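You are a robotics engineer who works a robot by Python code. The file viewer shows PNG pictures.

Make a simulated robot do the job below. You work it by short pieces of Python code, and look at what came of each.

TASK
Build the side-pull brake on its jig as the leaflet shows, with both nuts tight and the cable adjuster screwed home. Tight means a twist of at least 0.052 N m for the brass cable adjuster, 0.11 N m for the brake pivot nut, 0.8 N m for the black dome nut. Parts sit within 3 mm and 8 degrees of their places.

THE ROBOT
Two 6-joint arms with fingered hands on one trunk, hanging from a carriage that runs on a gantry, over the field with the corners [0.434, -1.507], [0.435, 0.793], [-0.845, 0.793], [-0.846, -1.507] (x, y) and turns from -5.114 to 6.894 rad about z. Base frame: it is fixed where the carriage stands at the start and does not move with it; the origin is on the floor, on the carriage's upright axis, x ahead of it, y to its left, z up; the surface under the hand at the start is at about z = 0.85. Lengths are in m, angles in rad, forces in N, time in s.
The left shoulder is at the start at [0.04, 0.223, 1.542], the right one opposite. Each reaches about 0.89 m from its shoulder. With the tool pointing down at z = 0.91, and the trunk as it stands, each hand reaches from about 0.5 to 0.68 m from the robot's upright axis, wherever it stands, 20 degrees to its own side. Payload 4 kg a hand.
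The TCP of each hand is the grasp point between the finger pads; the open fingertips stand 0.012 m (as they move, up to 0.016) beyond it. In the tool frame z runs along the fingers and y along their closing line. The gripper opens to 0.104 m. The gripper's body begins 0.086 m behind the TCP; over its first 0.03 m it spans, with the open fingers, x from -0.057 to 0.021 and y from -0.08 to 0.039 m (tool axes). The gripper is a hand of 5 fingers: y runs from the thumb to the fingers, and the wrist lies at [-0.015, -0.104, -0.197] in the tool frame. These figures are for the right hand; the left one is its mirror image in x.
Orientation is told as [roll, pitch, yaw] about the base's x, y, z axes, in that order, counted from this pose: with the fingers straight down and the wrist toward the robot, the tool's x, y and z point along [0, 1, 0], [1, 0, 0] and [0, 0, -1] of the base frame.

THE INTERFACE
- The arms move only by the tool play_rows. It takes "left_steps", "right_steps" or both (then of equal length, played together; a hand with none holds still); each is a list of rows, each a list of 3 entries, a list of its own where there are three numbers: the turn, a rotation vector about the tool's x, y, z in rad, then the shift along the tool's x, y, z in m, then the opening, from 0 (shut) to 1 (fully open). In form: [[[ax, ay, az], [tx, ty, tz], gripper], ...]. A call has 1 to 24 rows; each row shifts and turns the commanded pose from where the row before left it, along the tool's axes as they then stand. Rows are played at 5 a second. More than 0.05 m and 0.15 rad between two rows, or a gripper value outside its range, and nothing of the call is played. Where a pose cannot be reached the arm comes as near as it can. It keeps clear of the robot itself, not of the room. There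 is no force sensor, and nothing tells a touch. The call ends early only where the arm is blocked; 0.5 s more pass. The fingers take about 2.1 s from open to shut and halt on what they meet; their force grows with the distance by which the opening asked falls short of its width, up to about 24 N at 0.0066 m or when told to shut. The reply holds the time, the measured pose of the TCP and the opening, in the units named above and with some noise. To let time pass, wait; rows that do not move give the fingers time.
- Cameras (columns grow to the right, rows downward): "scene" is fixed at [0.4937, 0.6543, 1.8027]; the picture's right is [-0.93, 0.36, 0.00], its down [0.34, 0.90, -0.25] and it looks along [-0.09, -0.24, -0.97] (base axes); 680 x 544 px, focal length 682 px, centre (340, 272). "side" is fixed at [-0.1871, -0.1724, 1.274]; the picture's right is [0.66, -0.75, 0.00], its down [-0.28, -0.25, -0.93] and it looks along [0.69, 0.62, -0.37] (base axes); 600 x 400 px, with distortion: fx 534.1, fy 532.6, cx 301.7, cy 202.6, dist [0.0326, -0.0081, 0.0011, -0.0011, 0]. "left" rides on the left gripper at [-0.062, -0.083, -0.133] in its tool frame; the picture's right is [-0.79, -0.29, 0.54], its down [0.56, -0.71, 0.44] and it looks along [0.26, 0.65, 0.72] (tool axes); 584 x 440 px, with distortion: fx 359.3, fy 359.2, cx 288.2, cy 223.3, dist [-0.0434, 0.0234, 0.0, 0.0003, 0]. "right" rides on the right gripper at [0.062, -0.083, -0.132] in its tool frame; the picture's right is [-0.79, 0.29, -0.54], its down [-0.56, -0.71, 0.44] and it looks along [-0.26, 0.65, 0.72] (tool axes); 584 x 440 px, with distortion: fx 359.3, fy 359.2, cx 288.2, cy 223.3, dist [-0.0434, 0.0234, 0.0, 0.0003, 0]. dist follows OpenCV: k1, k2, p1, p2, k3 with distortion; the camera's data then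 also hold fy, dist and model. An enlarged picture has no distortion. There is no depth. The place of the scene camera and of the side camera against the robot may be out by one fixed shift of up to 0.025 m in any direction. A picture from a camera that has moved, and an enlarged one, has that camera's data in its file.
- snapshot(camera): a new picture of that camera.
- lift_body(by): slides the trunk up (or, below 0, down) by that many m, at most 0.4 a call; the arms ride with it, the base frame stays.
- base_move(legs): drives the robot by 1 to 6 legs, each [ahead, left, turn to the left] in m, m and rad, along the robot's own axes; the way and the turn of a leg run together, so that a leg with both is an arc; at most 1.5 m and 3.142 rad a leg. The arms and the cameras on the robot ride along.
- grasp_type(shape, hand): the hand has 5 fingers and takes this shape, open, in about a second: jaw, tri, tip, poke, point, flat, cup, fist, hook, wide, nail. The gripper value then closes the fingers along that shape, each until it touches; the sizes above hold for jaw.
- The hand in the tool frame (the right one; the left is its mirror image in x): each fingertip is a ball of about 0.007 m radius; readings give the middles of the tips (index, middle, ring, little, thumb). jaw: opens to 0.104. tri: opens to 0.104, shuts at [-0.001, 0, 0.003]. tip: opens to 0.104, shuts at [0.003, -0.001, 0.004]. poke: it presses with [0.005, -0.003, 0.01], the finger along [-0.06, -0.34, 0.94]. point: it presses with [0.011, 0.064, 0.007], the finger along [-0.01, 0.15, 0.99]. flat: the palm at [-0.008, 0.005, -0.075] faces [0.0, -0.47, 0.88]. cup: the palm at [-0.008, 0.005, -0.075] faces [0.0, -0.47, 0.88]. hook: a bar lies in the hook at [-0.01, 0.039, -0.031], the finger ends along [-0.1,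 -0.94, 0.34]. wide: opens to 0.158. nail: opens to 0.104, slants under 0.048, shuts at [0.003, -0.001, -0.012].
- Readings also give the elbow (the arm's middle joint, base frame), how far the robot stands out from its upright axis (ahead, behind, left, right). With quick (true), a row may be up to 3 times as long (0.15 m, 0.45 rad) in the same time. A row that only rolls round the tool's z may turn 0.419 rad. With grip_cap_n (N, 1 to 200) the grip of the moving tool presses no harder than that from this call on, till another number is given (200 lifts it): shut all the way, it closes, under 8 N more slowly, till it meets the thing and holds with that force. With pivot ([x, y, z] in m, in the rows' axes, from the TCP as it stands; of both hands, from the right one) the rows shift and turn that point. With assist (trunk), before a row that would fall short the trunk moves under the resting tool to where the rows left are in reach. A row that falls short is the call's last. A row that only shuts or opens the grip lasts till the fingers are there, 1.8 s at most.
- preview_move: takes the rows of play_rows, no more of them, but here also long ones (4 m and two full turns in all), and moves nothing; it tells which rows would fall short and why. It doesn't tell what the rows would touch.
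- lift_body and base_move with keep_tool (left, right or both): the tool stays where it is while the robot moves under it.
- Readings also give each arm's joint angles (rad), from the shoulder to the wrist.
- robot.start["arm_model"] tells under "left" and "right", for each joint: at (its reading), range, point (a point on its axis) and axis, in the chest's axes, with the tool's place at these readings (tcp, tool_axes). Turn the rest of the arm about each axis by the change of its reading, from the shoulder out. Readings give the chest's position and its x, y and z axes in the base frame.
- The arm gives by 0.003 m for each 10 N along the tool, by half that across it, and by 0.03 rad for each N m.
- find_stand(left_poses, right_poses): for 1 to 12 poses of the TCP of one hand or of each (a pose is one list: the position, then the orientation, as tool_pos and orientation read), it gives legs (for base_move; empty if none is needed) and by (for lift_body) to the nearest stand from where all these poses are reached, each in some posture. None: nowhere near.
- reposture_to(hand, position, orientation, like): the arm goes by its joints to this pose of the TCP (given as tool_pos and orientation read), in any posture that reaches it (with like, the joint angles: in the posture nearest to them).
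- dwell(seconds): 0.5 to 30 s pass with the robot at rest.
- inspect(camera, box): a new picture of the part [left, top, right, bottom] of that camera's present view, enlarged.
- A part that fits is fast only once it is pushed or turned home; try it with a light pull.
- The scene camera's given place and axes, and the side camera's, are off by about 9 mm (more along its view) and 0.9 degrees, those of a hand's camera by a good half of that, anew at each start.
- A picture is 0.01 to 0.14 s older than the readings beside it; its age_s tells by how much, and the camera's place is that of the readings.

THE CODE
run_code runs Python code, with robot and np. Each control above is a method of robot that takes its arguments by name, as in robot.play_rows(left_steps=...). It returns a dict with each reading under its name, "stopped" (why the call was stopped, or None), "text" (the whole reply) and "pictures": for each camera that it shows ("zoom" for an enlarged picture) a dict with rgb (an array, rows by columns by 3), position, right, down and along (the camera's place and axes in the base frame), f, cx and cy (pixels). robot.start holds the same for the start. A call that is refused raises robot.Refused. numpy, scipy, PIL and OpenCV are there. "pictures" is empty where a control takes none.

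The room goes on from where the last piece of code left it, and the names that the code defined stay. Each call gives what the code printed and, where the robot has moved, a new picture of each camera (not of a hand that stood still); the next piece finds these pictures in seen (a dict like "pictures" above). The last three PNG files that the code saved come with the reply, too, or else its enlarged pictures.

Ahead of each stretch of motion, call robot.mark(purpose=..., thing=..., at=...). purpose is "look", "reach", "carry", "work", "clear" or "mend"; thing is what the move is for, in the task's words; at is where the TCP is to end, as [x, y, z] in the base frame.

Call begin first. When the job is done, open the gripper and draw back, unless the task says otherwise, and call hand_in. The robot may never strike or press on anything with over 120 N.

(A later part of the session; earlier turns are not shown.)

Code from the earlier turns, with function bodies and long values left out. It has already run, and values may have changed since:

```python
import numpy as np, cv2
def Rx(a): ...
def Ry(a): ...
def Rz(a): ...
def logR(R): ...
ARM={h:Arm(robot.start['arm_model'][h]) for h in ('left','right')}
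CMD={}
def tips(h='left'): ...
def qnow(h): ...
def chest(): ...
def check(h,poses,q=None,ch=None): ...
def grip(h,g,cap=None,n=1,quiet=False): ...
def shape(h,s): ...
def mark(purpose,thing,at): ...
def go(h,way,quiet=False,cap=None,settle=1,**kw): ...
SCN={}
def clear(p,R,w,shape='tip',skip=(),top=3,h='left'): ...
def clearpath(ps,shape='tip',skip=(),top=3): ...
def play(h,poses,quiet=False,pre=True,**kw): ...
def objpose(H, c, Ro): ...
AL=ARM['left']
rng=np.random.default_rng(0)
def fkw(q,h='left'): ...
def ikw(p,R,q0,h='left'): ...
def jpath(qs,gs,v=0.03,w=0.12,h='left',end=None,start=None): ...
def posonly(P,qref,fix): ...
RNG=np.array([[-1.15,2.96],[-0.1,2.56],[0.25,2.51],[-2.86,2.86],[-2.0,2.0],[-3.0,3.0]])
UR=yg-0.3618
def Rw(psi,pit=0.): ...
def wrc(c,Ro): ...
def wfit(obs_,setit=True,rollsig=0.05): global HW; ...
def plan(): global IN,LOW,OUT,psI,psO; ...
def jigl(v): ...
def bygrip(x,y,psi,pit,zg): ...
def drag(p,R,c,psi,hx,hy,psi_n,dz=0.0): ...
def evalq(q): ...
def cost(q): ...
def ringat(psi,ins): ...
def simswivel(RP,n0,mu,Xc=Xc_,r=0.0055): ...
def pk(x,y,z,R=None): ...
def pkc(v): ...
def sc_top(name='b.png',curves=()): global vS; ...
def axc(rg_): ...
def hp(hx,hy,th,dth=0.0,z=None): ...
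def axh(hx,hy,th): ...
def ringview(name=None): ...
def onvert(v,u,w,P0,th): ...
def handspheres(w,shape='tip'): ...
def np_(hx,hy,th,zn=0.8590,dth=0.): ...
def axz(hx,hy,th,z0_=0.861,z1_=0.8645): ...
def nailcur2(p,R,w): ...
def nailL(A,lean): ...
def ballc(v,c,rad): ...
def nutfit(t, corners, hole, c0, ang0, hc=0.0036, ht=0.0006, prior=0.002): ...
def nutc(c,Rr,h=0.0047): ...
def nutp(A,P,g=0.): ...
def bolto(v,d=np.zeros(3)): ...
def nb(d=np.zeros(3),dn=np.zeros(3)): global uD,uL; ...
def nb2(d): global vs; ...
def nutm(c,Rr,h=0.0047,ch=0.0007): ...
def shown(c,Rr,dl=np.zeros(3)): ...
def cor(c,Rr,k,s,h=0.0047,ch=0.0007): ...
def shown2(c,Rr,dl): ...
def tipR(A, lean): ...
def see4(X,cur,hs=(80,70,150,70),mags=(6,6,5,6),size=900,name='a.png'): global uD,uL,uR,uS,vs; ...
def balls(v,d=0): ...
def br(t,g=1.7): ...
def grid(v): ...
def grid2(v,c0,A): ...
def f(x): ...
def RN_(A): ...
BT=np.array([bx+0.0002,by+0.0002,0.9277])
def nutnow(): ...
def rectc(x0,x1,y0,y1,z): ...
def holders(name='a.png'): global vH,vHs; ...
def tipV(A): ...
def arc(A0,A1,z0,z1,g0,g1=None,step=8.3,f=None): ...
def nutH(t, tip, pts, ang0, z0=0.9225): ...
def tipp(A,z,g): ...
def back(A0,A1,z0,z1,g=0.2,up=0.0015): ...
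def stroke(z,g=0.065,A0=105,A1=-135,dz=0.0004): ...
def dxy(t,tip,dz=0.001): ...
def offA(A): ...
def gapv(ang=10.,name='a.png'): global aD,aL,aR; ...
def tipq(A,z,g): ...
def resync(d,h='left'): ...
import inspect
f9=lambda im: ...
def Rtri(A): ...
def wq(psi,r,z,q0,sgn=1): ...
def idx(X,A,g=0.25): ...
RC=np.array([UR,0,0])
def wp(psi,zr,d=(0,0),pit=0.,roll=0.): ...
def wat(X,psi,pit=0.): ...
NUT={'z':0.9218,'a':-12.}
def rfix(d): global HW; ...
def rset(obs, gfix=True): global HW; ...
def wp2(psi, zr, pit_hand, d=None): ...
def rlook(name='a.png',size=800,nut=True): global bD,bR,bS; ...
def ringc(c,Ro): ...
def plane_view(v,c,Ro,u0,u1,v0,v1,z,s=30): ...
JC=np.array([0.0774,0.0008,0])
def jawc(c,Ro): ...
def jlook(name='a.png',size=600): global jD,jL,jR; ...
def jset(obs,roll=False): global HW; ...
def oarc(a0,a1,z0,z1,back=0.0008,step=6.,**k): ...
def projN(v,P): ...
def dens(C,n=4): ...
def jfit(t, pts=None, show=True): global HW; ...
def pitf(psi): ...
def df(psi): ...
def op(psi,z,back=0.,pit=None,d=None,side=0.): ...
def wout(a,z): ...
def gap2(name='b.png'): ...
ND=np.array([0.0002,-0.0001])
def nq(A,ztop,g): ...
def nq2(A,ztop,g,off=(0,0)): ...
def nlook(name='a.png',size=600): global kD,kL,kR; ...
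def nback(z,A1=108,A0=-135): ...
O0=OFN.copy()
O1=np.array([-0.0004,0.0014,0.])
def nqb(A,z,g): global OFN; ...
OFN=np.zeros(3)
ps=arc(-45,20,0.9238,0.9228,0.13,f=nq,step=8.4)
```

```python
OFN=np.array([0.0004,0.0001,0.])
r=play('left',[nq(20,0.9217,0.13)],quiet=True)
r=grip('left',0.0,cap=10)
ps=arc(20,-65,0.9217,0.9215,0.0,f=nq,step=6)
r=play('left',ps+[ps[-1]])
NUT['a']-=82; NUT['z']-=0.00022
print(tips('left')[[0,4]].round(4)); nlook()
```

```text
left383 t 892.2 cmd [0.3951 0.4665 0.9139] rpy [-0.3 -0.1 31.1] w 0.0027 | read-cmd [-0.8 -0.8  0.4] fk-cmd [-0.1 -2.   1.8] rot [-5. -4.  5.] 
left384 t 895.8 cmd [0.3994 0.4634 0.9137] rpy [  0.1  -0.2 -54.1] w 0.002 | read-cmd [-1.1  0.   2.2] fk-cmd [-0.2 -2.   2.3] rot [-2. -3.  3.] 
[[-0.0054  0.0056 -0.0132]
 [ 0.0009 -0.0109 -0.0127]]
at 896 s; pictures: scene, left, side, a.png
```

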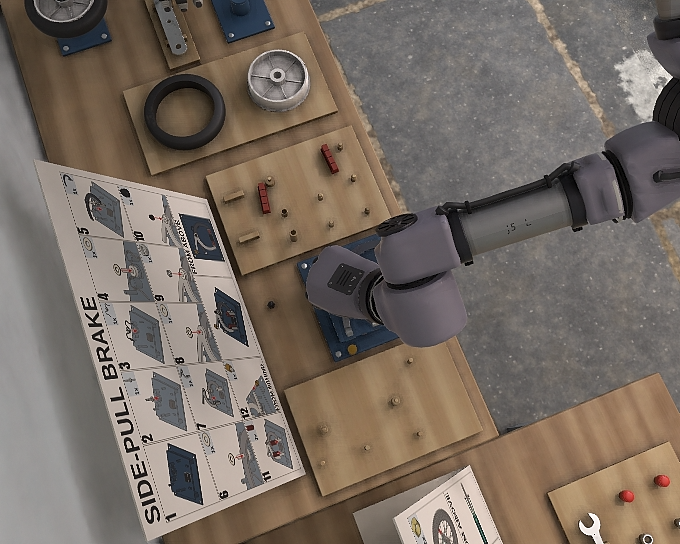

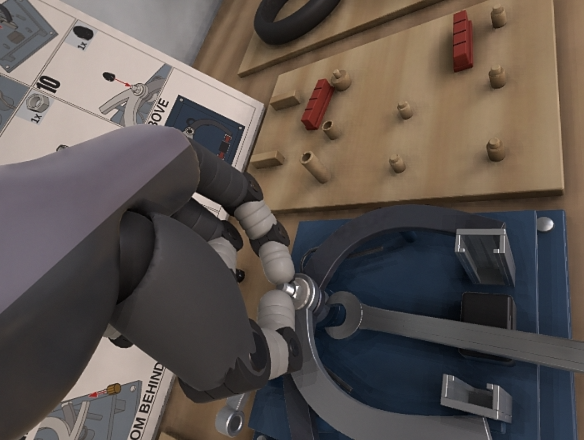

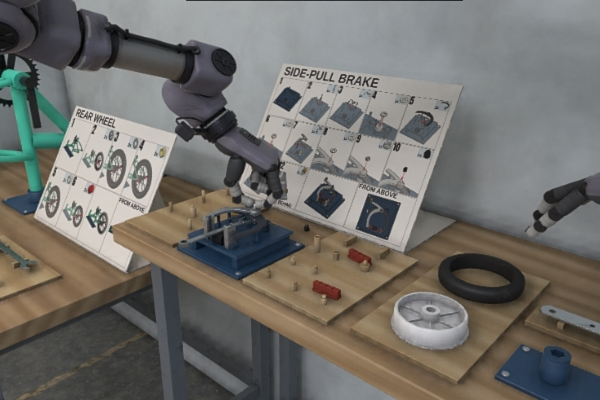

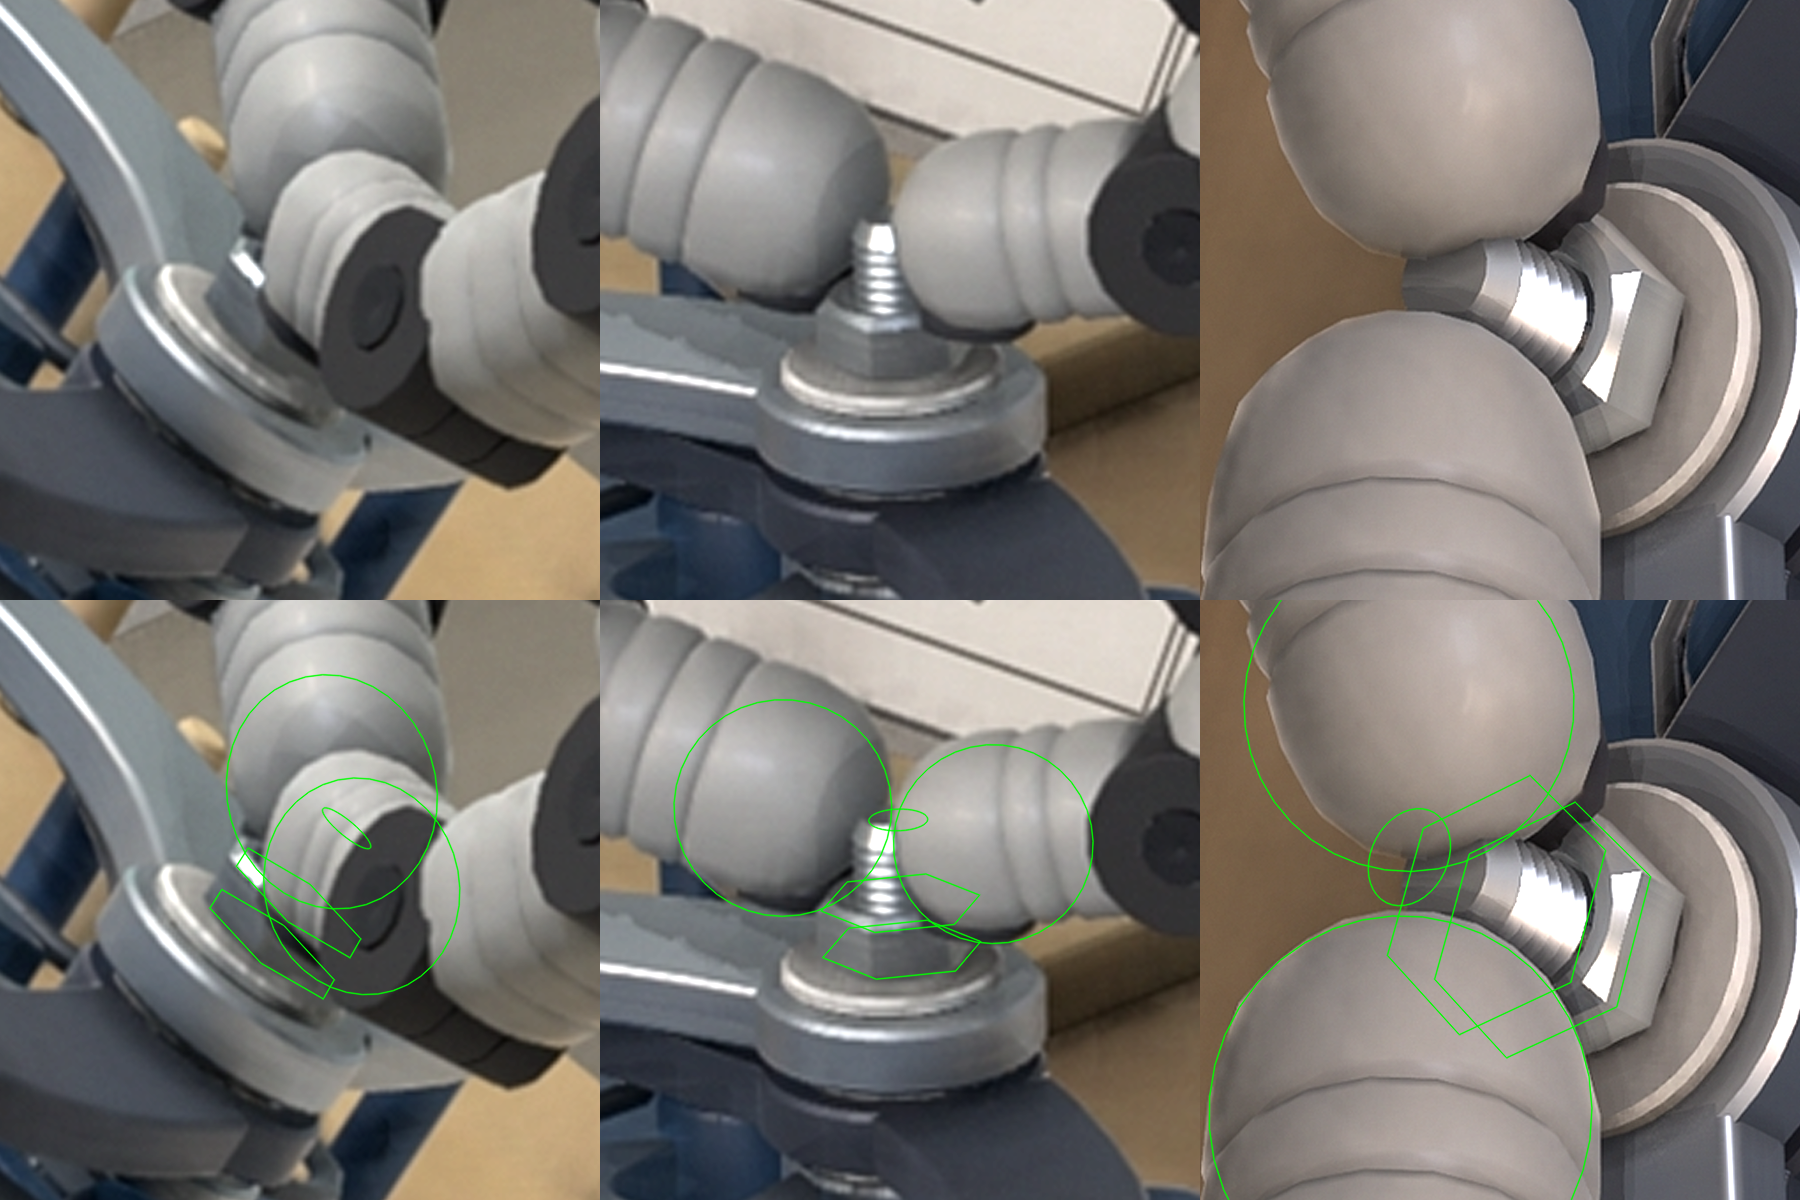

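```python
ps=arc(-65,-133,0.9215,0.9213,0.0,f=nq,step=6)
r=play('left',ps+[ps[-1]])
NUT['a']-=68; NUT['z']-=0.00019
print(tips('left')[[0,4]].round(4)); nlook()
```

```text
left385 t 898.7 cmd [0.3977 0.4593 0.9135] rpy [   0.4   -0.3 -121.8] w 0.002 | read-cmd [0.3 0.5 2.2] fk-cmd [-0.8 -2.2  2.6] rot [-8. -3.  9.] 
[[-0.0063  0.0061 -0.0117]
 [-0.0005 -0.0109 -0.0133]]
at 899 s; pictures: scene, left, side, a.png
```

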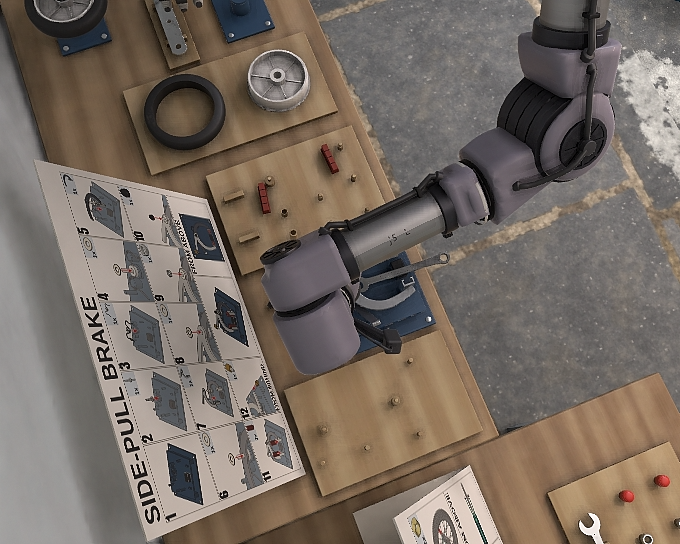

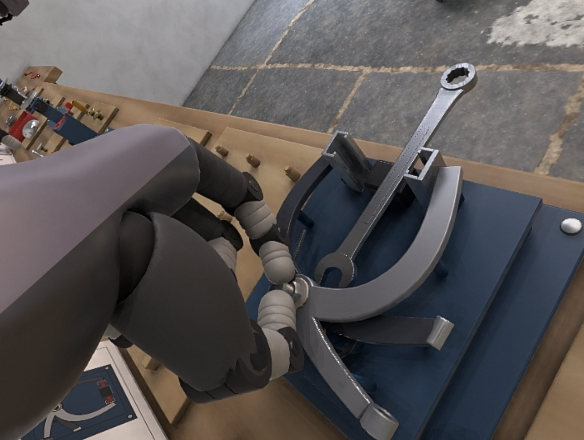

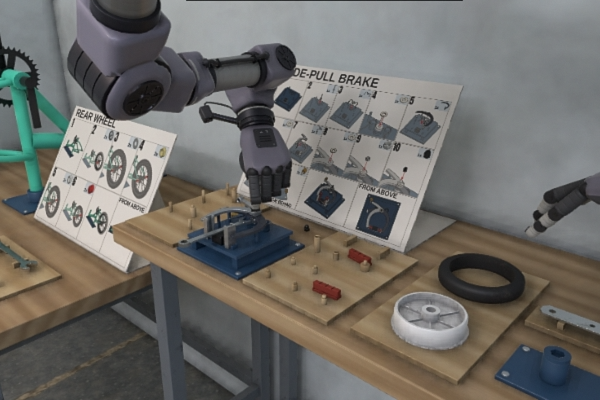

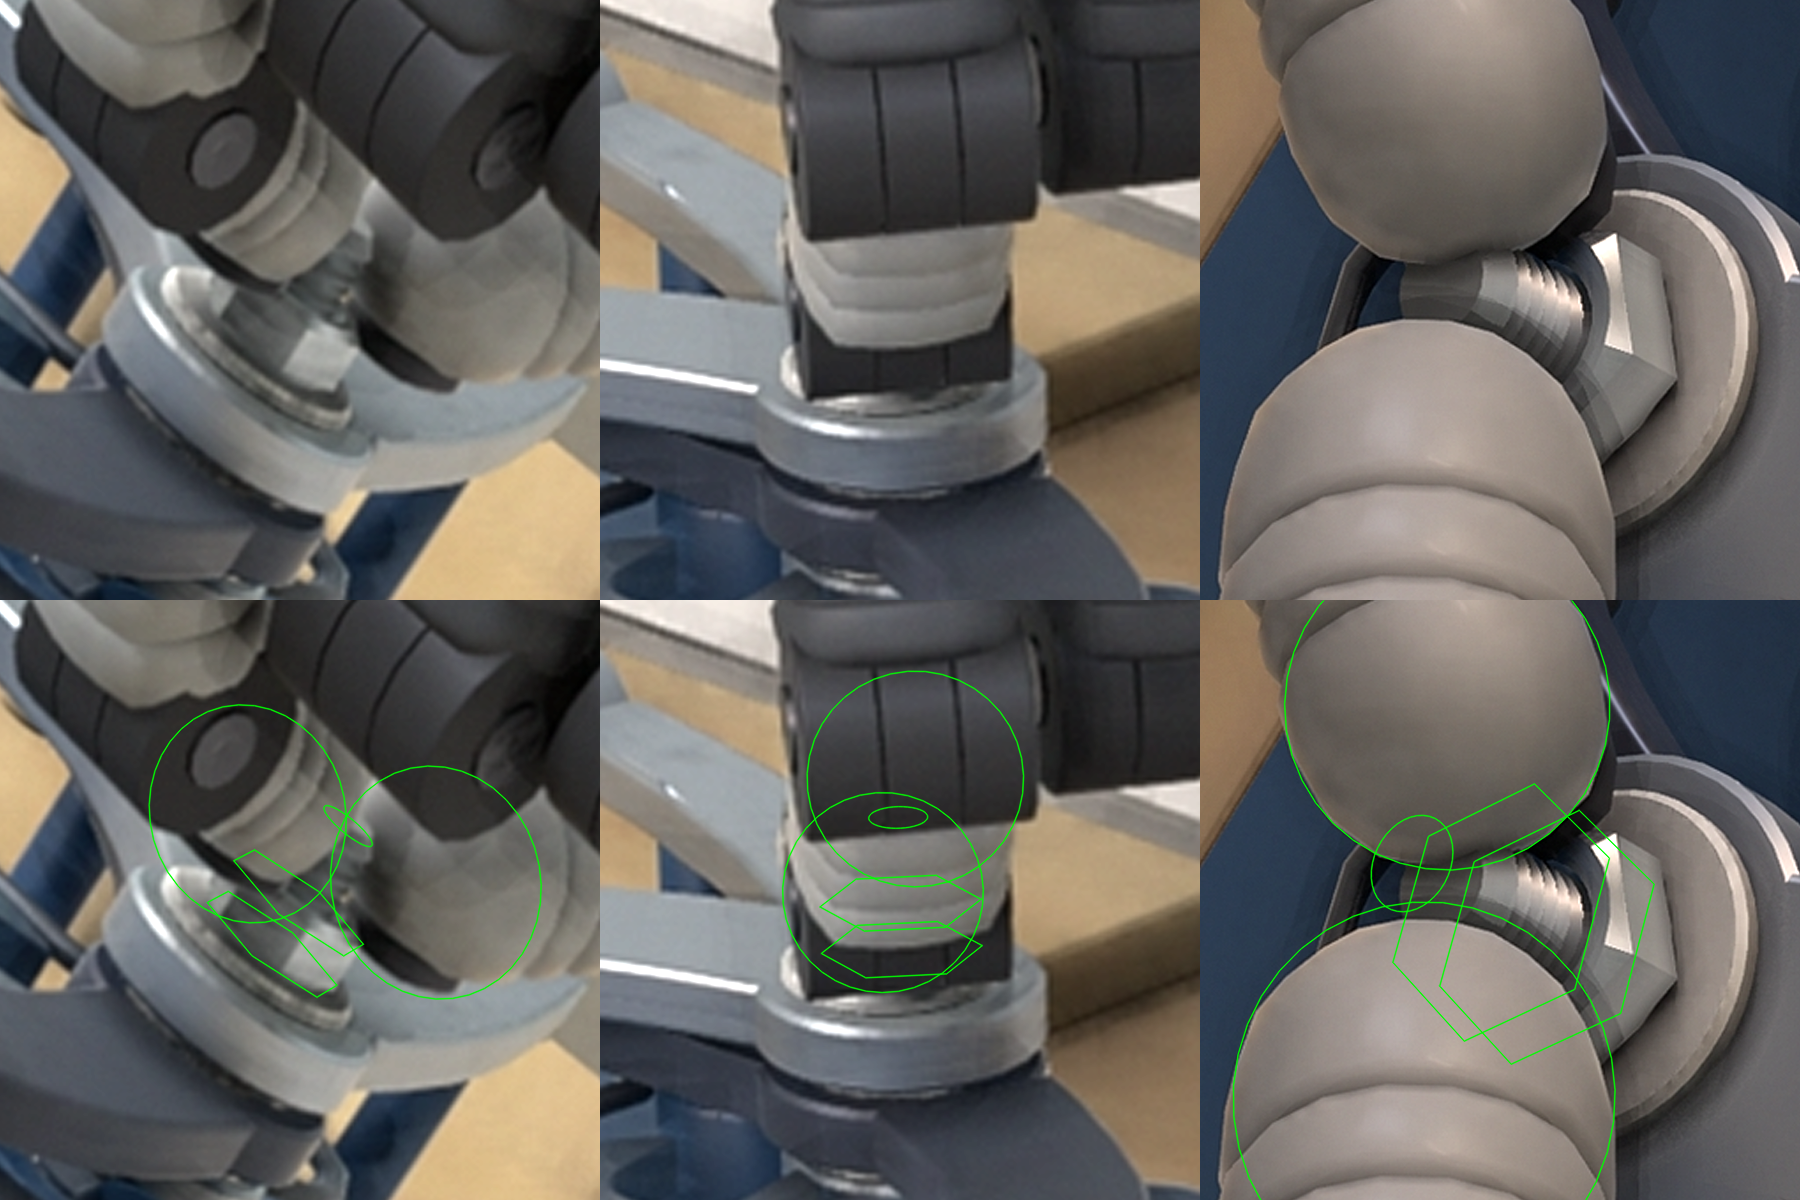

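```python
mark('clear','pivot nut',nq(-100,0.945,0.2)[0])
r=play('left',[nq(-133,0.922,0.14)],grip_cap_n=200,quiet=True)
r=go('left',[nq(-131,0.930,0.16),nq(-105,0.945,0.2)],v=0.015)
NUT['z']=0.9194; NUT['a']=-13.
gap2('a.png'); nlook('b.png')
```

```text
left387 t 902.0 cmd [0.399  0.4607 0.9372] rpy [  0.2   0.1 -94.4] w 0.0197 | read-cmd [-2.8  0.2  0.6] fk-cmd [-1.1 -1.6  1.6] rot [ 2. -3. -2.]
at 902 s; pictures: scene, left, side, a.png, b.png
```

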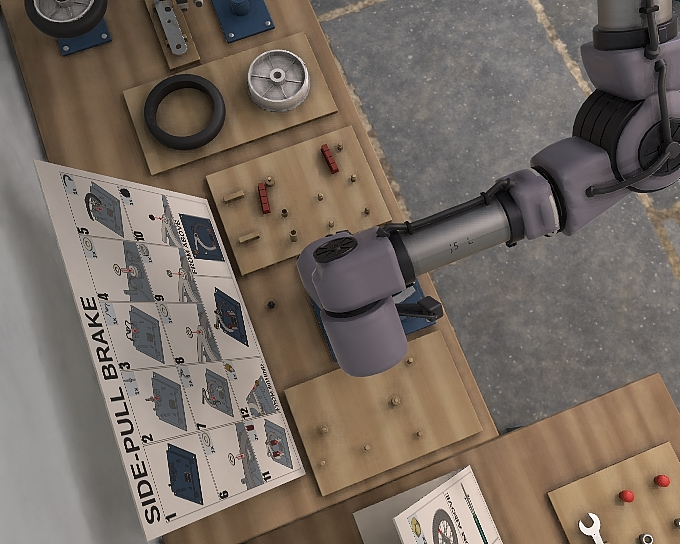

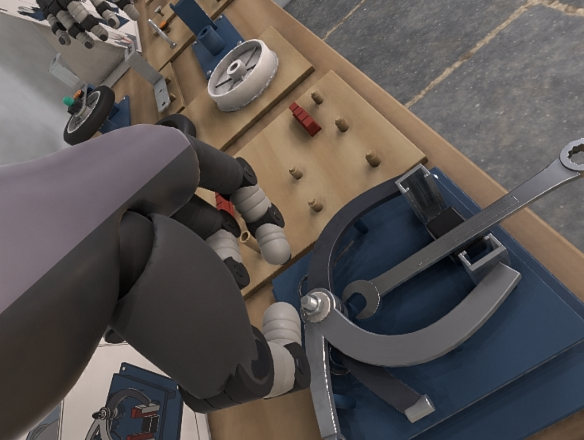

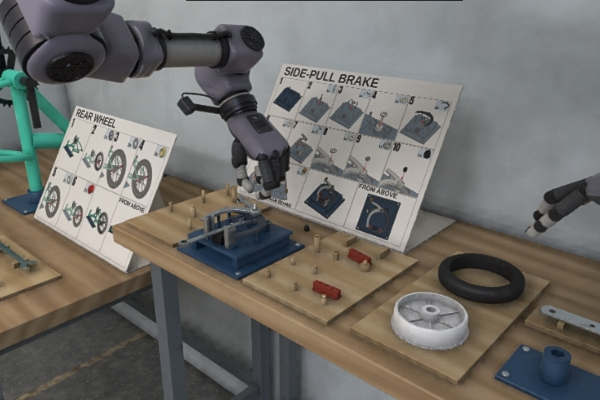

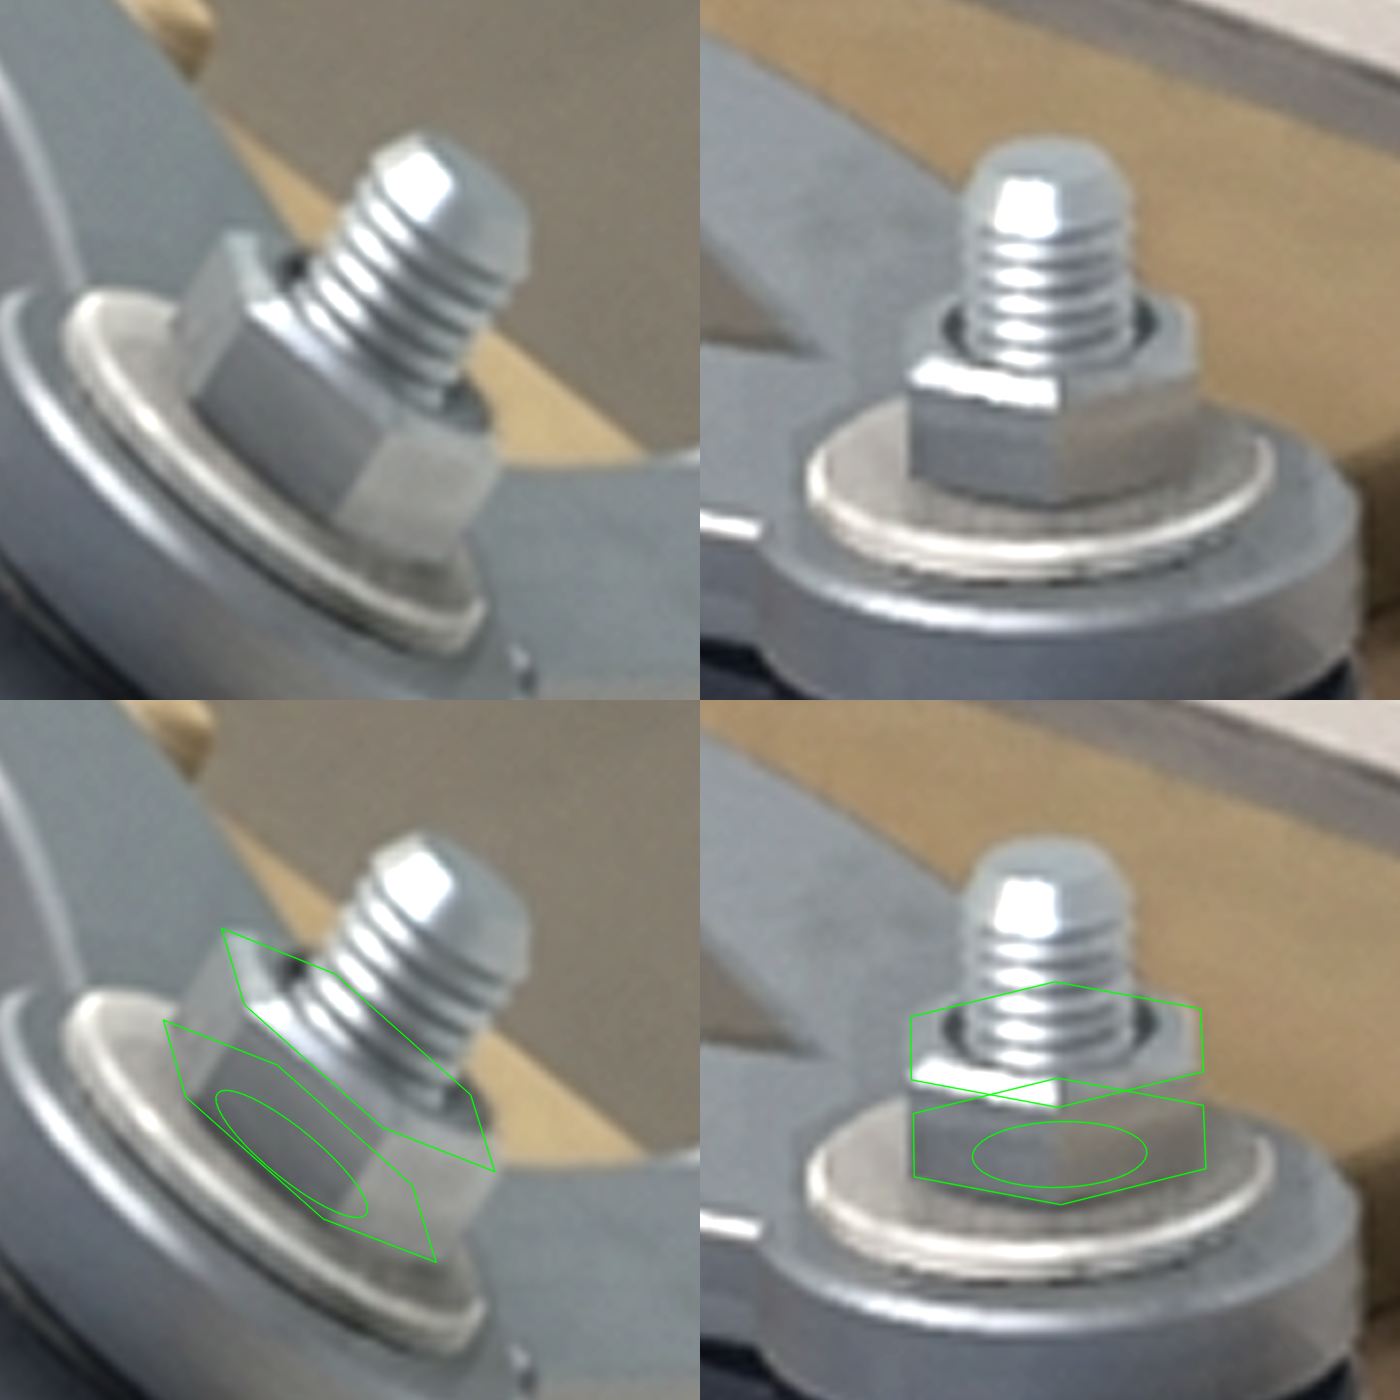

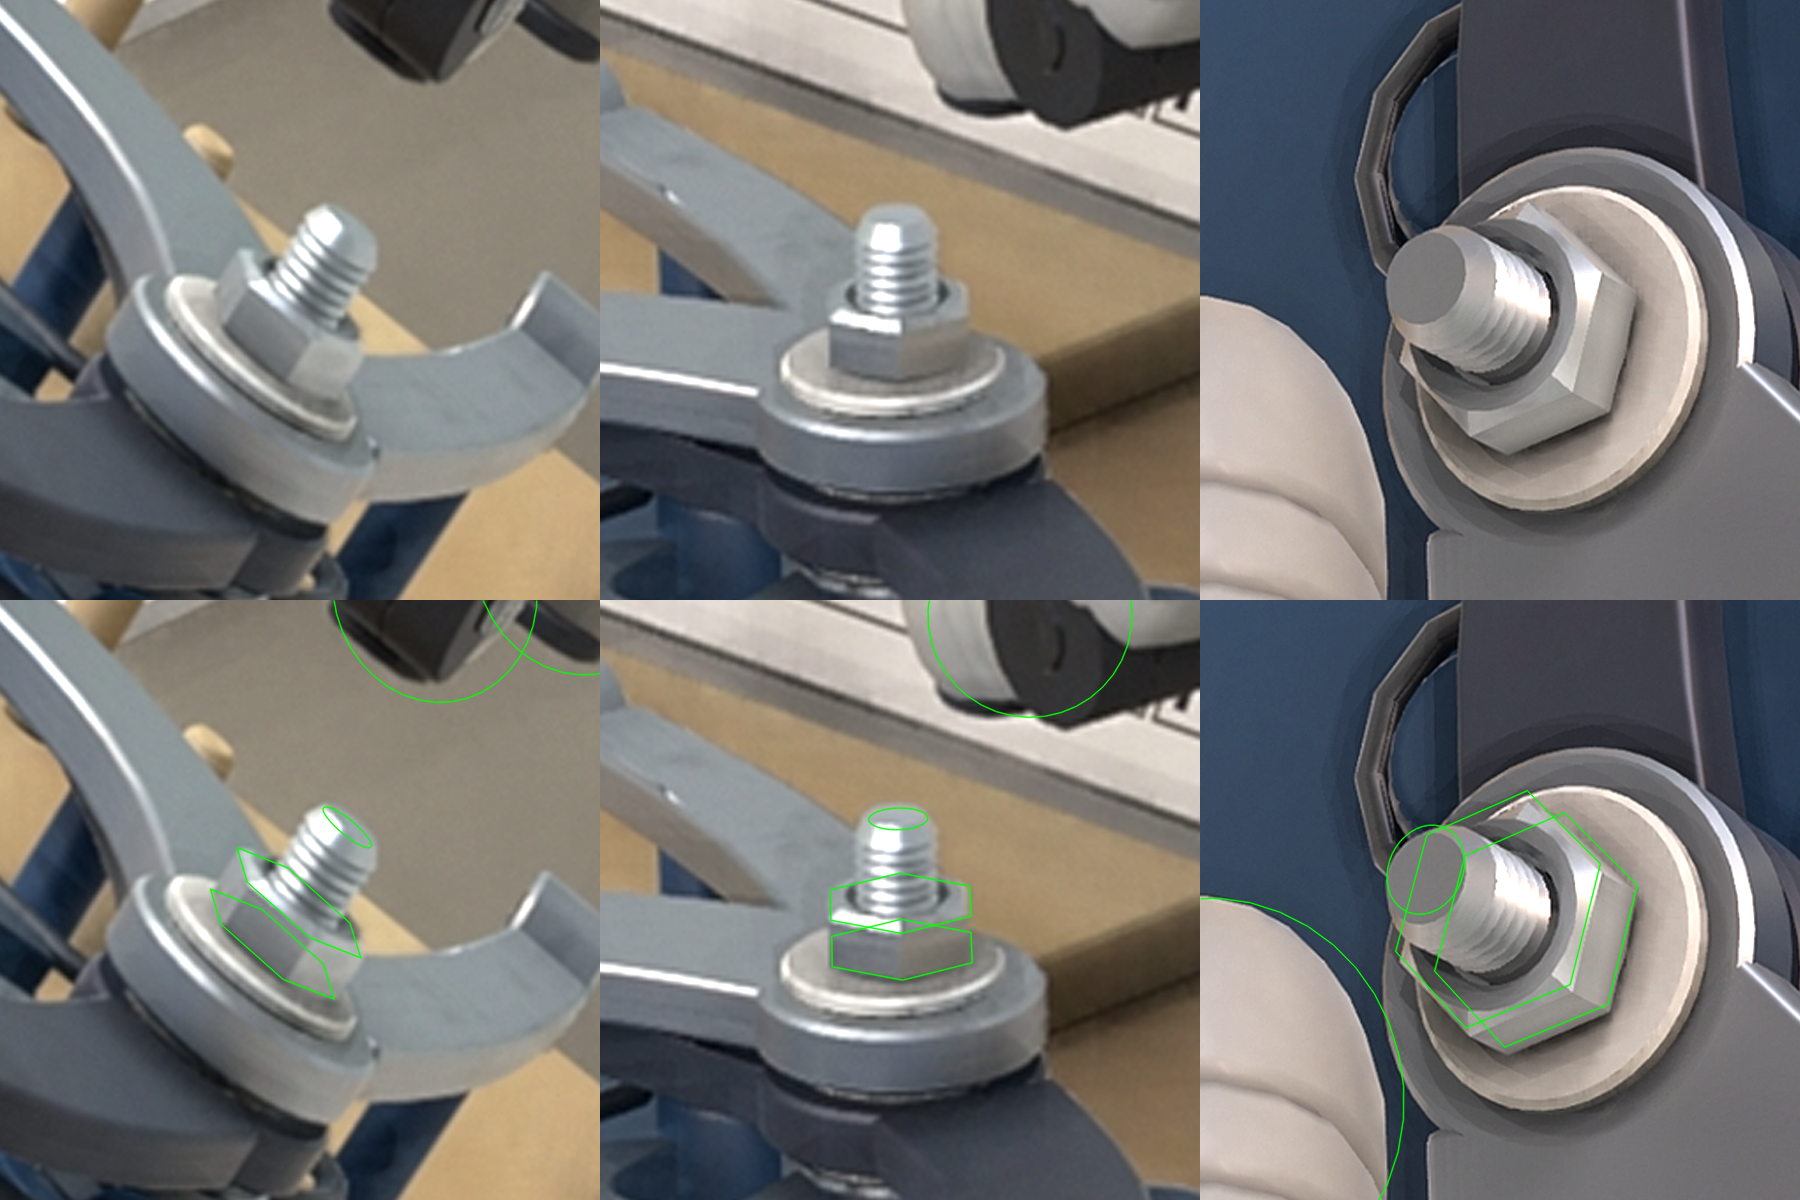

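```python
def Rflat(beta,dip=0.):
    z=np.array([np.cos(np.radians(beta)),np.sin(np.radians(beta)),0]); y=np.array([0,0,-1.]); R=np.c_[np.cross(y,z),y,z]
    return R@Rx(np.radians(-dip))
print(Rflat(90,10))
amR=robot.start['arm_model']['right']; RNGR=np.array([r_ for k,r_ in enumerate(amR['range']) if k!=2]); print(RNGR)
print('qR',qnow('right'),CMD['right'])
def sols2(p,R,h,n=40):
    rg=RNGR if h=='right' else RNG; out=[]
    for i in range(n):
        q0=qnow(h) if i==0 else rng.uniform(rg[:,0],rg[:,1])
        q=ikw(p,R,q0,h)
        if q is None: continue
        pp,RR=fkw(q,h)
        if np.linalg.norm(pp-p)<5e-4 and np.linalg.norm(logR(RR.T@R))<5e-3 and not any(np.abs(q-o).max()<0.05 for o in out): out.append(q)
    return out
for h,beta in (('right',90),('right',60),('right',30),('right',110),('left',0),('left',30),('left',60),('left',90)):
    p=np.array([0.272,0.47,0.905]); print(h,beta,[np.round(q,2) for q in sols2(p,Rflat(beta),h)])
print(chest())
```

```text
[[ 1.     -0.      0.    ]
 [-0.     -0.1736  0.9848]
 [ 0.     -0.9848 -0.1736]]
[[-1.1519  2.9671]
 [-0.4014  2.5656]
 [ 0.0349  2.5133]
 [-2.8623  2.8623]
 [-2.0071  2.0071]
 [-3.002   3.002 ]]
qR [-0.051  0.044  1.695 -2.183  1.456  1.716] (array([ 0.4508, -0.0277,  0.9797]), array([[-0.9881,  0.1381,  0.0673],
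       [ 0.1514,  0.9497,  0.2741],
       [-0.0261,  0.281 , -0.9593]]))
Traceback (most recent call last):
  File "code506", line 17, in <module>
    p=np.array([0.272,0.47,0.905]); print(h,beta,[np.round(q,2) for q in sols2(p,Rflat(beta),h)])
                                                                         ~~~~~^^^^^^^^^^^^^^^^^
  File "code506", line 11, in sols2
    q=ikw(p,R,q0,h)
  File "code140", line 37, in ikw
    A=AL if h=='left' else AR; r=A.ik(*tochest(p,R),np.array(q0,float)); return r[0] if isinstance(r,tuple) else r
                           ^^
NameError: name 'AR' is not defined
at 902 s; pictures: none, as the robot has not moved
```

```python
print(ARM, AL)
AR=ARM['right']
print(fkw(qnow('right'),'right')[0])
for h,beta in (('right',90),('right',60),('right',30),('right',110),('left',0),('left',30),('left',60),('left',90)):
    p=np.array([0.272,0.47,0.905]); print(h,beta,[np.round(q,2) for q in sols2(p,Rflat(beta),h,25)])
print(chest())
```

```text
{'left': <Arm object at 0x7fb4feb68440>, 'right': <Arm object at 0x7fb4feb49450>} <Arm object at 0x7fb4feb68440>
[ 0.4492 -0.0264  0.9801]
right 90 []
right 60 []
right 30 []
right 110 []
left 0 [array([-0.96,  0.82,  1.53, -2.46, -0.35,  0.13]), array([-1.01,  0.73,  1.88,  1.67,  0.23,  2.16])]
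left 30 [array([-0.88,  0.41,  1.61, -1.47, -0.43, -0.92]), array([-0.91,  0.59,  1.98,  2.36,  0.63,  1.64])]
left 60 [array([-0.68,  0.1 ,  1.66, -1.1 , -0.83, -1.31]), array([-0.7 ,  0.37,  1.99,  2.44,  1.08,  1.59])]
left 90 [array([-0.41,  0.  ,  1.56, -0.97, -1.31, -1.24]), array([-0.43,  0.26,  1.88,  2.46,  1.54,  1.71])]
(array([0.0729, 0.0099, 1.4434]), array([[ 0.9998, -0.0209,  0.    ],
       [ 0.0209,  0.9998, -0.0002],
       [ 0.    ,  0.0002,  1.    ]]))
at 902 s; pictures: none, as the robot has not moved
```

```python
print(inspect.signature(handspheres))
HS=handspheres(0.0125,'tri')
print(type(HS), [ (x if not hasattr(x,'shape') else x.shape) for x in (HS if isinstance(HS,tuple) else HS[:3])])
for beta in (88,78,68):
  for dip in (0,8):
    for xg in (0.2745,0.262):
        R=Rflat(beta,dip); G=np.array([xg,0.4702,0.9014]); p=G-R@np.array([0.001,0,0.001])
        print(beta,dip,xg,clear(p,R,0.0125,'tri',skip=('wrench','ring'),top=4))
```

```text
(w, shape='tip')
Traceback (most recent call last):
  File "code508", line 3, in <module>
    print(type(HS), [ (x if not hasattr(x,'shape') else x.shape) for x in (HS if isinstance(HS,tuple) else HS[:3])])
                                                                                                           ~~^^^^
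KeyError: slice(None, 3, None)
at 902 s; pictures: none, as the robot has not moved
```

```python
for k,v in HS.items():
    a=np.asarray(v[0] if isinstance(v,tuple) else v); print(k,a.shape,a.round(3)[::max(1,len(a)//5)].tolist(), (np.asarray(v[1]).round(4).ravel()[:3] if isinstance(v,tuple) else ''))
for beta in (88,78,68):
  for dip in (0,8):
    for xg in (0.2745,0.262):
        R=Rflat(beta,dip); G=np.array([xg,0.4702,0.9014]); p=G-R@np.array([0.001,0,0.001])
        print(beta,dip,xg,clear(p,R,0.0125,'tri',skip=('wrench','ring'),top=4))
```

```text
index (13, 4) [[-0.007, 0.013, 0.004, 0.008], [-0.008, 0.019, -0.006, 0.008], [-0.008, 0.021, -0.011, 0.009], [-0.009, 0.03, -0.027, 0.009], [-0.009, 0.035, -0.035, 0.011], [-0.01, 0.031, -0.059, 0.011], [-0.011, 0.028, -0.083, 0.011]] 
thumb (13, 4) [[0.0, -0.014, 0.003, 0.008], [0.0, -0.019, -0.01, 0.008], [0.0, -0.021, -0.016, 0.01], [0.0, -0.028, -0.036, 0.01], [0.0, -0.031, -0.046, 0.015], [-0.002, -0.036, -0.068, 0.015], [-0.003, -0.042, -0.09, 0.015]] 
middle (13, 4) [[0.011, 0.013, 0.004, 0.008], [0.01, 0.019, -0.006, 0.008], [0.01, 0.021, -0.011, 0.009], [0.009, 0.03, -0.027, 0.009], [0.009, 0.035, -0.035, 0.011], [0.008, 0.031, -0.059, 0.011], [0.007, 0.028, -0.083, 0.011]] 
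ring (10, 4) [[0.03, 0.026, -0.087, 0.011], [0.03, 0.028, -0.068, 0.011], [0.029, 0.03, -0.05, 0.011], [0.028, 0.02, -0.051, 0.009], [0.027, 0.002, -0.054, 0.009]] 
little (10, 4) [[0.047, 0.02, -0.093, 0.011], [0.046, 0.022, -0.076, 0.011], [0.046, 0.023, -0.06, 0.011], [0.045, 0.015, -0.061, 0.009], [0.043, -0.002, -0.062, 0.009]] 
palm (12, 4) [[-0.004, 0.021, -0.095, 0.018], [-0.004, -0.03, -0.125, 0.018], [0.018, 0.021, -0.095, 0.018], [0.018, -0.03, -0.125, 0.018], [0.04, 0.021, -0.095, 0.018], [0.04, -0.03, -0.125, 0.018]] 
cam (1, 4) [[-0.068, -0.093, -0.143, 0.026]] 
wrist (2, 4) [[0.015, -0.104, -0.197, 0.058], [0.015, -0.066, -0.146, 0.042]] 
88 0 0.2745 [(-11.4, 'little', 'deck'), (-8.3, 'ring', 'deck'), (-6.7, 'ring', 'railR'), (-6.4, 'little', 'railR')]
88 0 0.262 [(-11.4, 'little', 'deck'), (-6.4, 'little', 'railR'), (2.8, 'ring', 'deck'), (3.4, 'palm', 'trayA')]
88 8 0.2745 [(-10.9, 'ring', 'deck'), (-7.6, 'little', 'deck'), (-6.6, 'ring', 'railR'), (-0.1, 'little', 'railR')]
88 8 0.262 [(-7.6, 'little', 'deck'), (-0.1, 'little', 'railR'), (1.6, 'ring', 'deck'), (5.9, 'ring', 'railR')]
78 0 0.2745 [(-5.7, 'little', 'deck'), (0.1, 'little', 'railR'), (0.5, 'ring', 'deck'), (2.7, 'ring', 'railR')]
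78 0 0.262 [(-1.9, 'little', 'deck'), (5.1, 'little', 'railR'), (5.5, 'palm', 'trayA'), (7.5, 'middle', 'table')]
78 8 0.2745 [(-2.5, 'little', 'deck'), (-0.8, 'ring', 'deck'), (3.5, 'ring', 'railR'), (4.9, 'little', 'railR')]
78 8 0.262 [(0.6, 'little', 'deck'), (9.0, 'little', 'railR'), (11.7, 'ring', 'deck'), (12.6, 'middle', 'table')]
68 0 0.2745 [(1.2, 'little', 'deck'), (5.2, 'middle', 'table'), (6.1, 'ring', 'base'), (8.3, 'palm', 'trayA')]
68 0 0.262 [(9.6, 'ring', 'table'), (11.1, 'little', 'deck'), (11.5, 'middle', 'table'), (12.6, 'little', 'base')]
68 8 0.2745 [(4.0, 'little', 'deck'), (9.5, 'middle', 'deck'), (9.7, 'ring', 'deck'), (10.8, 'middle', 'table')]
68 8 0.262 [(13.3, 'little', 'deck'), (16.6, 'middle', 'table'), (17.2, 'ring', 'table'), (20.5, 'ring', 'base')]
at 902 s; pictures: none, as the robot has not moved
```

```python
c0w=np.array([0.2535,0.4711,0.9014]); psB=-2.3; RoB=Rw(psB); cB=c0w-RoB@RC
UG=UR+0.0212
GB=cB+RoB@[UG,0,0]
RF=Rflat(66,8); TF=np.array([0.001,0.0,0.0022]); pF=GB-RF@TF
HF=(RF.T@(cB-pF),RF.T@RoB)
print(GB,clear(pF,RF,0.014,'tri',skip=('wrench','ring'),top=4),[np.round(q,2) for q in sols2(pF,RF,'left',15)])
def jp(psi,z,back=0.,pit=9.,H=None,d=(0,0),roll=0.):
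    H=HF if H is None else H
    Ro=Rz(np.radians(psi+15))@Ry(np.radians(pit))@Rx(np.radians(roll))@Rz(np.radians(-15)); f=np.radians(psi+15); e=np.array([np.cos(f),np.sin(f),0])
    X=np.array([BT[0]+ND[0]+d[0],BT[1]+ND[1]+d[1],z])-back*e
    p,R=objpose(H,X-Ro@JC,Ro); return (p,R,0.0)
q=sols2(pF,RF,'left',15)[0]
for pit in (6,9,12):
  for psi in (32,17,2,-13,-28,-43,-58):
    p,R,g=jp(psi,0.9205,pit=pit); q=ikw(p,R,q); print(pit,psi,np.round(q,2),clear(p,R,0.002,'tri',skip=('wrench','ring'),top=3))
```

```text
[0.2747 0.4702 0.9014] [(7.1, 'little', 'deck'), (9.8, 'middle', 'deck'), (11.1, 'middle', 'table'), (12.2, 'ring', 'deck')] [array([-0.64,  0.07,  1.76, -0.84, -0.96, -1.52]), array([-0.65,  0.44,  2.02,  2.68,  1.23,  1.57])]
6 32 [-0.24 -0.14  1.67 -0.84 -1.62 -1.43] [(10.2, 'middle', 'dk7'), (10.4, 'middle', 'dk6'), (14.9, 'middle', 'hD')]
6 17 [-0.4  -0.09  1.79 -0.82 -1.41 -1.6 ] [(-4.4, 'middle', 'hD'), (4.6, 'middle', 'dk7'), (11.5, 'middle', 'dk6')]
6 2 [-0.55  0.01  1.87 -0.74 -1.21 -1.73] [(6.0, 'middle', 'hD'), (9.1, 'middle', 'dk7'), (14.8, 'middle', 'block')]
6 -13 [-0.68  0.18  1.92 -0.63 -1.01 -1.82] [(0.7, 'middle', 'hL'), (9.8, 'middle', 'lt7'), (12.0, 'ring', 'dk7')]
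6 -28 [-0.79  0.39  1.9  -0.53 -0.79 -1.84] [(-2.3, 'middle', 'lt7'), (0.3, 'middle', 'hL'), (4.7, 'middle', 'lt6')]
6 -43 [-0.88  0.62  1.82 -0.5  -0.53 -1.79] [(5.5, 'middle', 'lt7'), (8.6, 'middle', 'lt6'), (12.7, 'middle', 'lt5')]
6 -58 [-0.91  0.83  1.66 -0.71 -0.23 -1.54] [(10.6, 'ring', 'lt7'), (11.9, 'middle', 'deck'), (12.2, 'little', 'lt7')]
9 32 [-0.22 -0.13  1.69 -0.79 -1.68 -1.48] [(14.0, 'middle', 'dk7'), (14.2, 'middle', 'dk6'), (15.4, 'middle', 'hD')]
9 17 [-0.38 -0.09  1.81 -0.78 -1.48 -1.66] [(-1.5, 'middle', 'hD'), (8.8, 'middle', 'dk7'), (14.5, 'index', 'hD')]
9 2 [-0.53  0.01  1.9  -0.7  -1.28 -1.8 ] [(6.0, 'middle', 'hD'), (12.1, 'middle', 'dk7'), (19.2, 'middle', 'block')]
9 -13 [-0.66  0.18  1.95 -0.58 -1.09 -1.89] [(2.1, 'middle', 'hL'), (12.3, 'middle', 'lt7'), (14.2, 'ring', 'dk7')]
9 -28 [-0.78  0.39  1.94 -0.47 -0.87 -1.92] [(1.1, 'middle', 'hL'), (2.0, 'middle', 'lt7'), (7.8, 'middle', 'lt6')]
9 -43 [-0.87  0.62  1.88 -0.42 -0.62 -1.9 ] [(7.1, 'middle', 'lt7'), (10.6, 'middle', 'lt6'), (14.9, 'middle', 'lt5')]
9 -58 [-0.92  0.82  1.74 -0.49 -0.33 -1.8 ] [(11.4, 'ring', 'lt7'), (13.8, 'little', 'lt7'), (15.0, 'little', 'hL')]
12 32 [-0.21 -0.11  1.71 -0.75 -1.73 -1.53] [(16.7, 'middle', 'hD'), (18.0, 'middle', 'dk7'), (18.1, 'middle', 'dk6')]
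12 17 [-0.36 -0.08  1.83 -0.75 -1.54 -1.72] [(2.9, 'middle', 'hD'), (13.2, 'middle', 'dk7'), (16.5, 'index', 'hD')]
12 2 [-0.51  0.02  1.92 -0.67 -1.35 -1.87] [(7.1, 'middle', 'hD'), (15.7, 'middle', 'dk7'), (21.8, 'ring', 'dk7')]
12 -13 [-0.64  0.18  1.98 -0.55 -1.16 -1.96] [(5.1, 'middle', 'hL'), (15.3, 'middle', 'lt7'), (16.4, 'ring', 'hD')]
12 -28 [-0.76  0.39  1.98 -0.43 -0.95 -2.  ] [(4.0, 'middle', 'hL'), (6.6, 'middle', 'lt7'), (11.3, 'middle', 'lt6')]
12 -43 [-0.87  0.62  1.92 -0.36 -0.7  -1.98] [(9.7, 'middle', 'lt7'), (13.2, 'middle', 'lt6'), (15.1, 'middle', 'hL')]
12 -58 [-0.93  0.83  1.8  -0.38 -0.42 -1.93] [(13.0, 'ring', 'lt7'), (15.6, 'little', 'hL'), (16.1, 'little', 'lt7')]
at 902 s; pictures: none, as the robot has not moved
```

```python
SCN['wrench']=('cap',[0.2535,0.471,0.9014],[0.376,0.466,0.9014],0.005)
p0,R0c=CMD['left']; pa=p0+[-0.005,-0.005,0.04]
qa=ikw(pa,R0c,qnow('left'))
pre=pF-RF[:,2]*0.028+[-0.004,0,0]
qe=ikw(pre,RF,np.array([-0.64,0.07,1.76,-0.84,-0.96,-1.52]))
qs=[qa]
for t,P in ((0.3,[0.345,0.45,0.985]),(0.6,[0.285,0.435,0.965]),(0.85,[0.255,0.432,0.925])):
    qs.append(posonly(np.array(P),qa+(qe-qa)*t,[3,4,5]))
qs.append(qe)
ps,qo=jpath(qs,[0.9,0.5,0.25,0.16,0.15],v=0.03,w=0.125)
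print(np.round(qs,2)); print(len(ps),clearpath(ps,'tri',top=4), clear(pa,R0c,0.104,'tri'))
print(np.round([x[0] for x in ps[::3]],3))
```

```text
[[-0.14  0.97  1.72  1.6  -1.51 -1.58]
 [-0.58  1.    2.27  0.85 -1.34 -1.56]
 [-0.83  0.52  2.33  0.09 -1.17 -1.54]
 [-0.74  0.04  2.05 -0.54 -1.03 -1.52]
 [-0.68 -0.01  1.79 -0.92 -0.94 -1.51]]
18 [(13.1, 'index', 'wrench', 17), (16.3, 'thumb', 'wrench', 17), (19.0, 'index', 'hD', 8), (19.2, 'middle', 'wrench', 16)] [(49.2, 'thumb', 'eye'), (50.7, 'thumb', 'lev'), (55.2, 'thumb', 'lt2')]
[[0.387 0.456 0.975]
 [0.357 0.446 0.974]
 [0.344 0.454 0.985]
 [0.288 0.437 0.961]
 [0.267 0.434 0.947]
 [0.256 0.44  0.917]]
at 902 s; pictures: none, as the robot has not moved
```

```python
def bez(P,t):
    P=[np.array(x,float) for x in P]
    while len(P)>1: P=[a+(b-a)*t for a,b in zip(P[:-1],P[1:])]
    return P[0]
def swingpath(qa,qe,P,gs,n=10,v=0.03,w=0.125):
    ts=np.linspace(0,1,n+1); qs=[qa]
    for t in ts[1:-1]:
        qr=qa+(qe-qa)*t; qr[:3]=qs[-1][:3]; qs.append(posonly(bez(P,t),qr,[3,4,5]))
    qs.append(qe); return jpath(qs,np.interp(ts,np.linspace(0,1,len(gs)),gs),v=v,w=w)
mark('mend','wrench',pF)
r=go('left',[(pa,R0c,0.5)],settle=0,quiet=True)
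r=shape('left','tri')
ps,qo=swingpath(ikw(pa,R0c,qnow('left')),qe,[pa,[0.32,0.445,0.99],[0.25,0.425,0.95],pre],[0.95,0.4,0.17,0.15])
print(len(ps),clearpath(ps,'tri',top=3))
assert check('left',ps) is not None
r=play('left',ps+[ps[-1]]*2)
print(tips('left').round(4))
X=GB+[0,-0.01,0]
def balls3(v,d=0):
    pr,Rr=CMD['left']; tp=tips('left'); return [ballc(v,pr+Rr@tp[i]+d,rr) for i,rr in ((0,0.0071),(1,0.0071),(4,0.0078))]
see4(X,lambda v:balls3(v)+wrc(cB,RoB),hs=(150,130,250,130),mags=(5,5,2.5,5),size=700)
```

```text
17 [(13.3, 'index', 'wrench', 16), (16.4, 'thumb', 'wrench', 16), (19.1, 'middle', 'hD', 9)]
left390 t 909.9 cmd [0.2576 0.4431 0.9055] rpy [   0.3   82.  -113.2] w 0.0155 | read-cmd [-0.6 -0.  -0.2] fk-cmd [-0.5 -2.5  1.3] rot [-0. -1.  9.] 
[[-0.0076  0.0147  0.0035]
 [ 0.0105  0.0154  0.0041]
 [ 0.0255 -0.0068 -0.055 ]
 [ 0.0414 -0.0097 -0.062 ]
 [-0.0002 -0.0161  0.0034]]
at 910 s; pictures: scene, left, side, a.png
```

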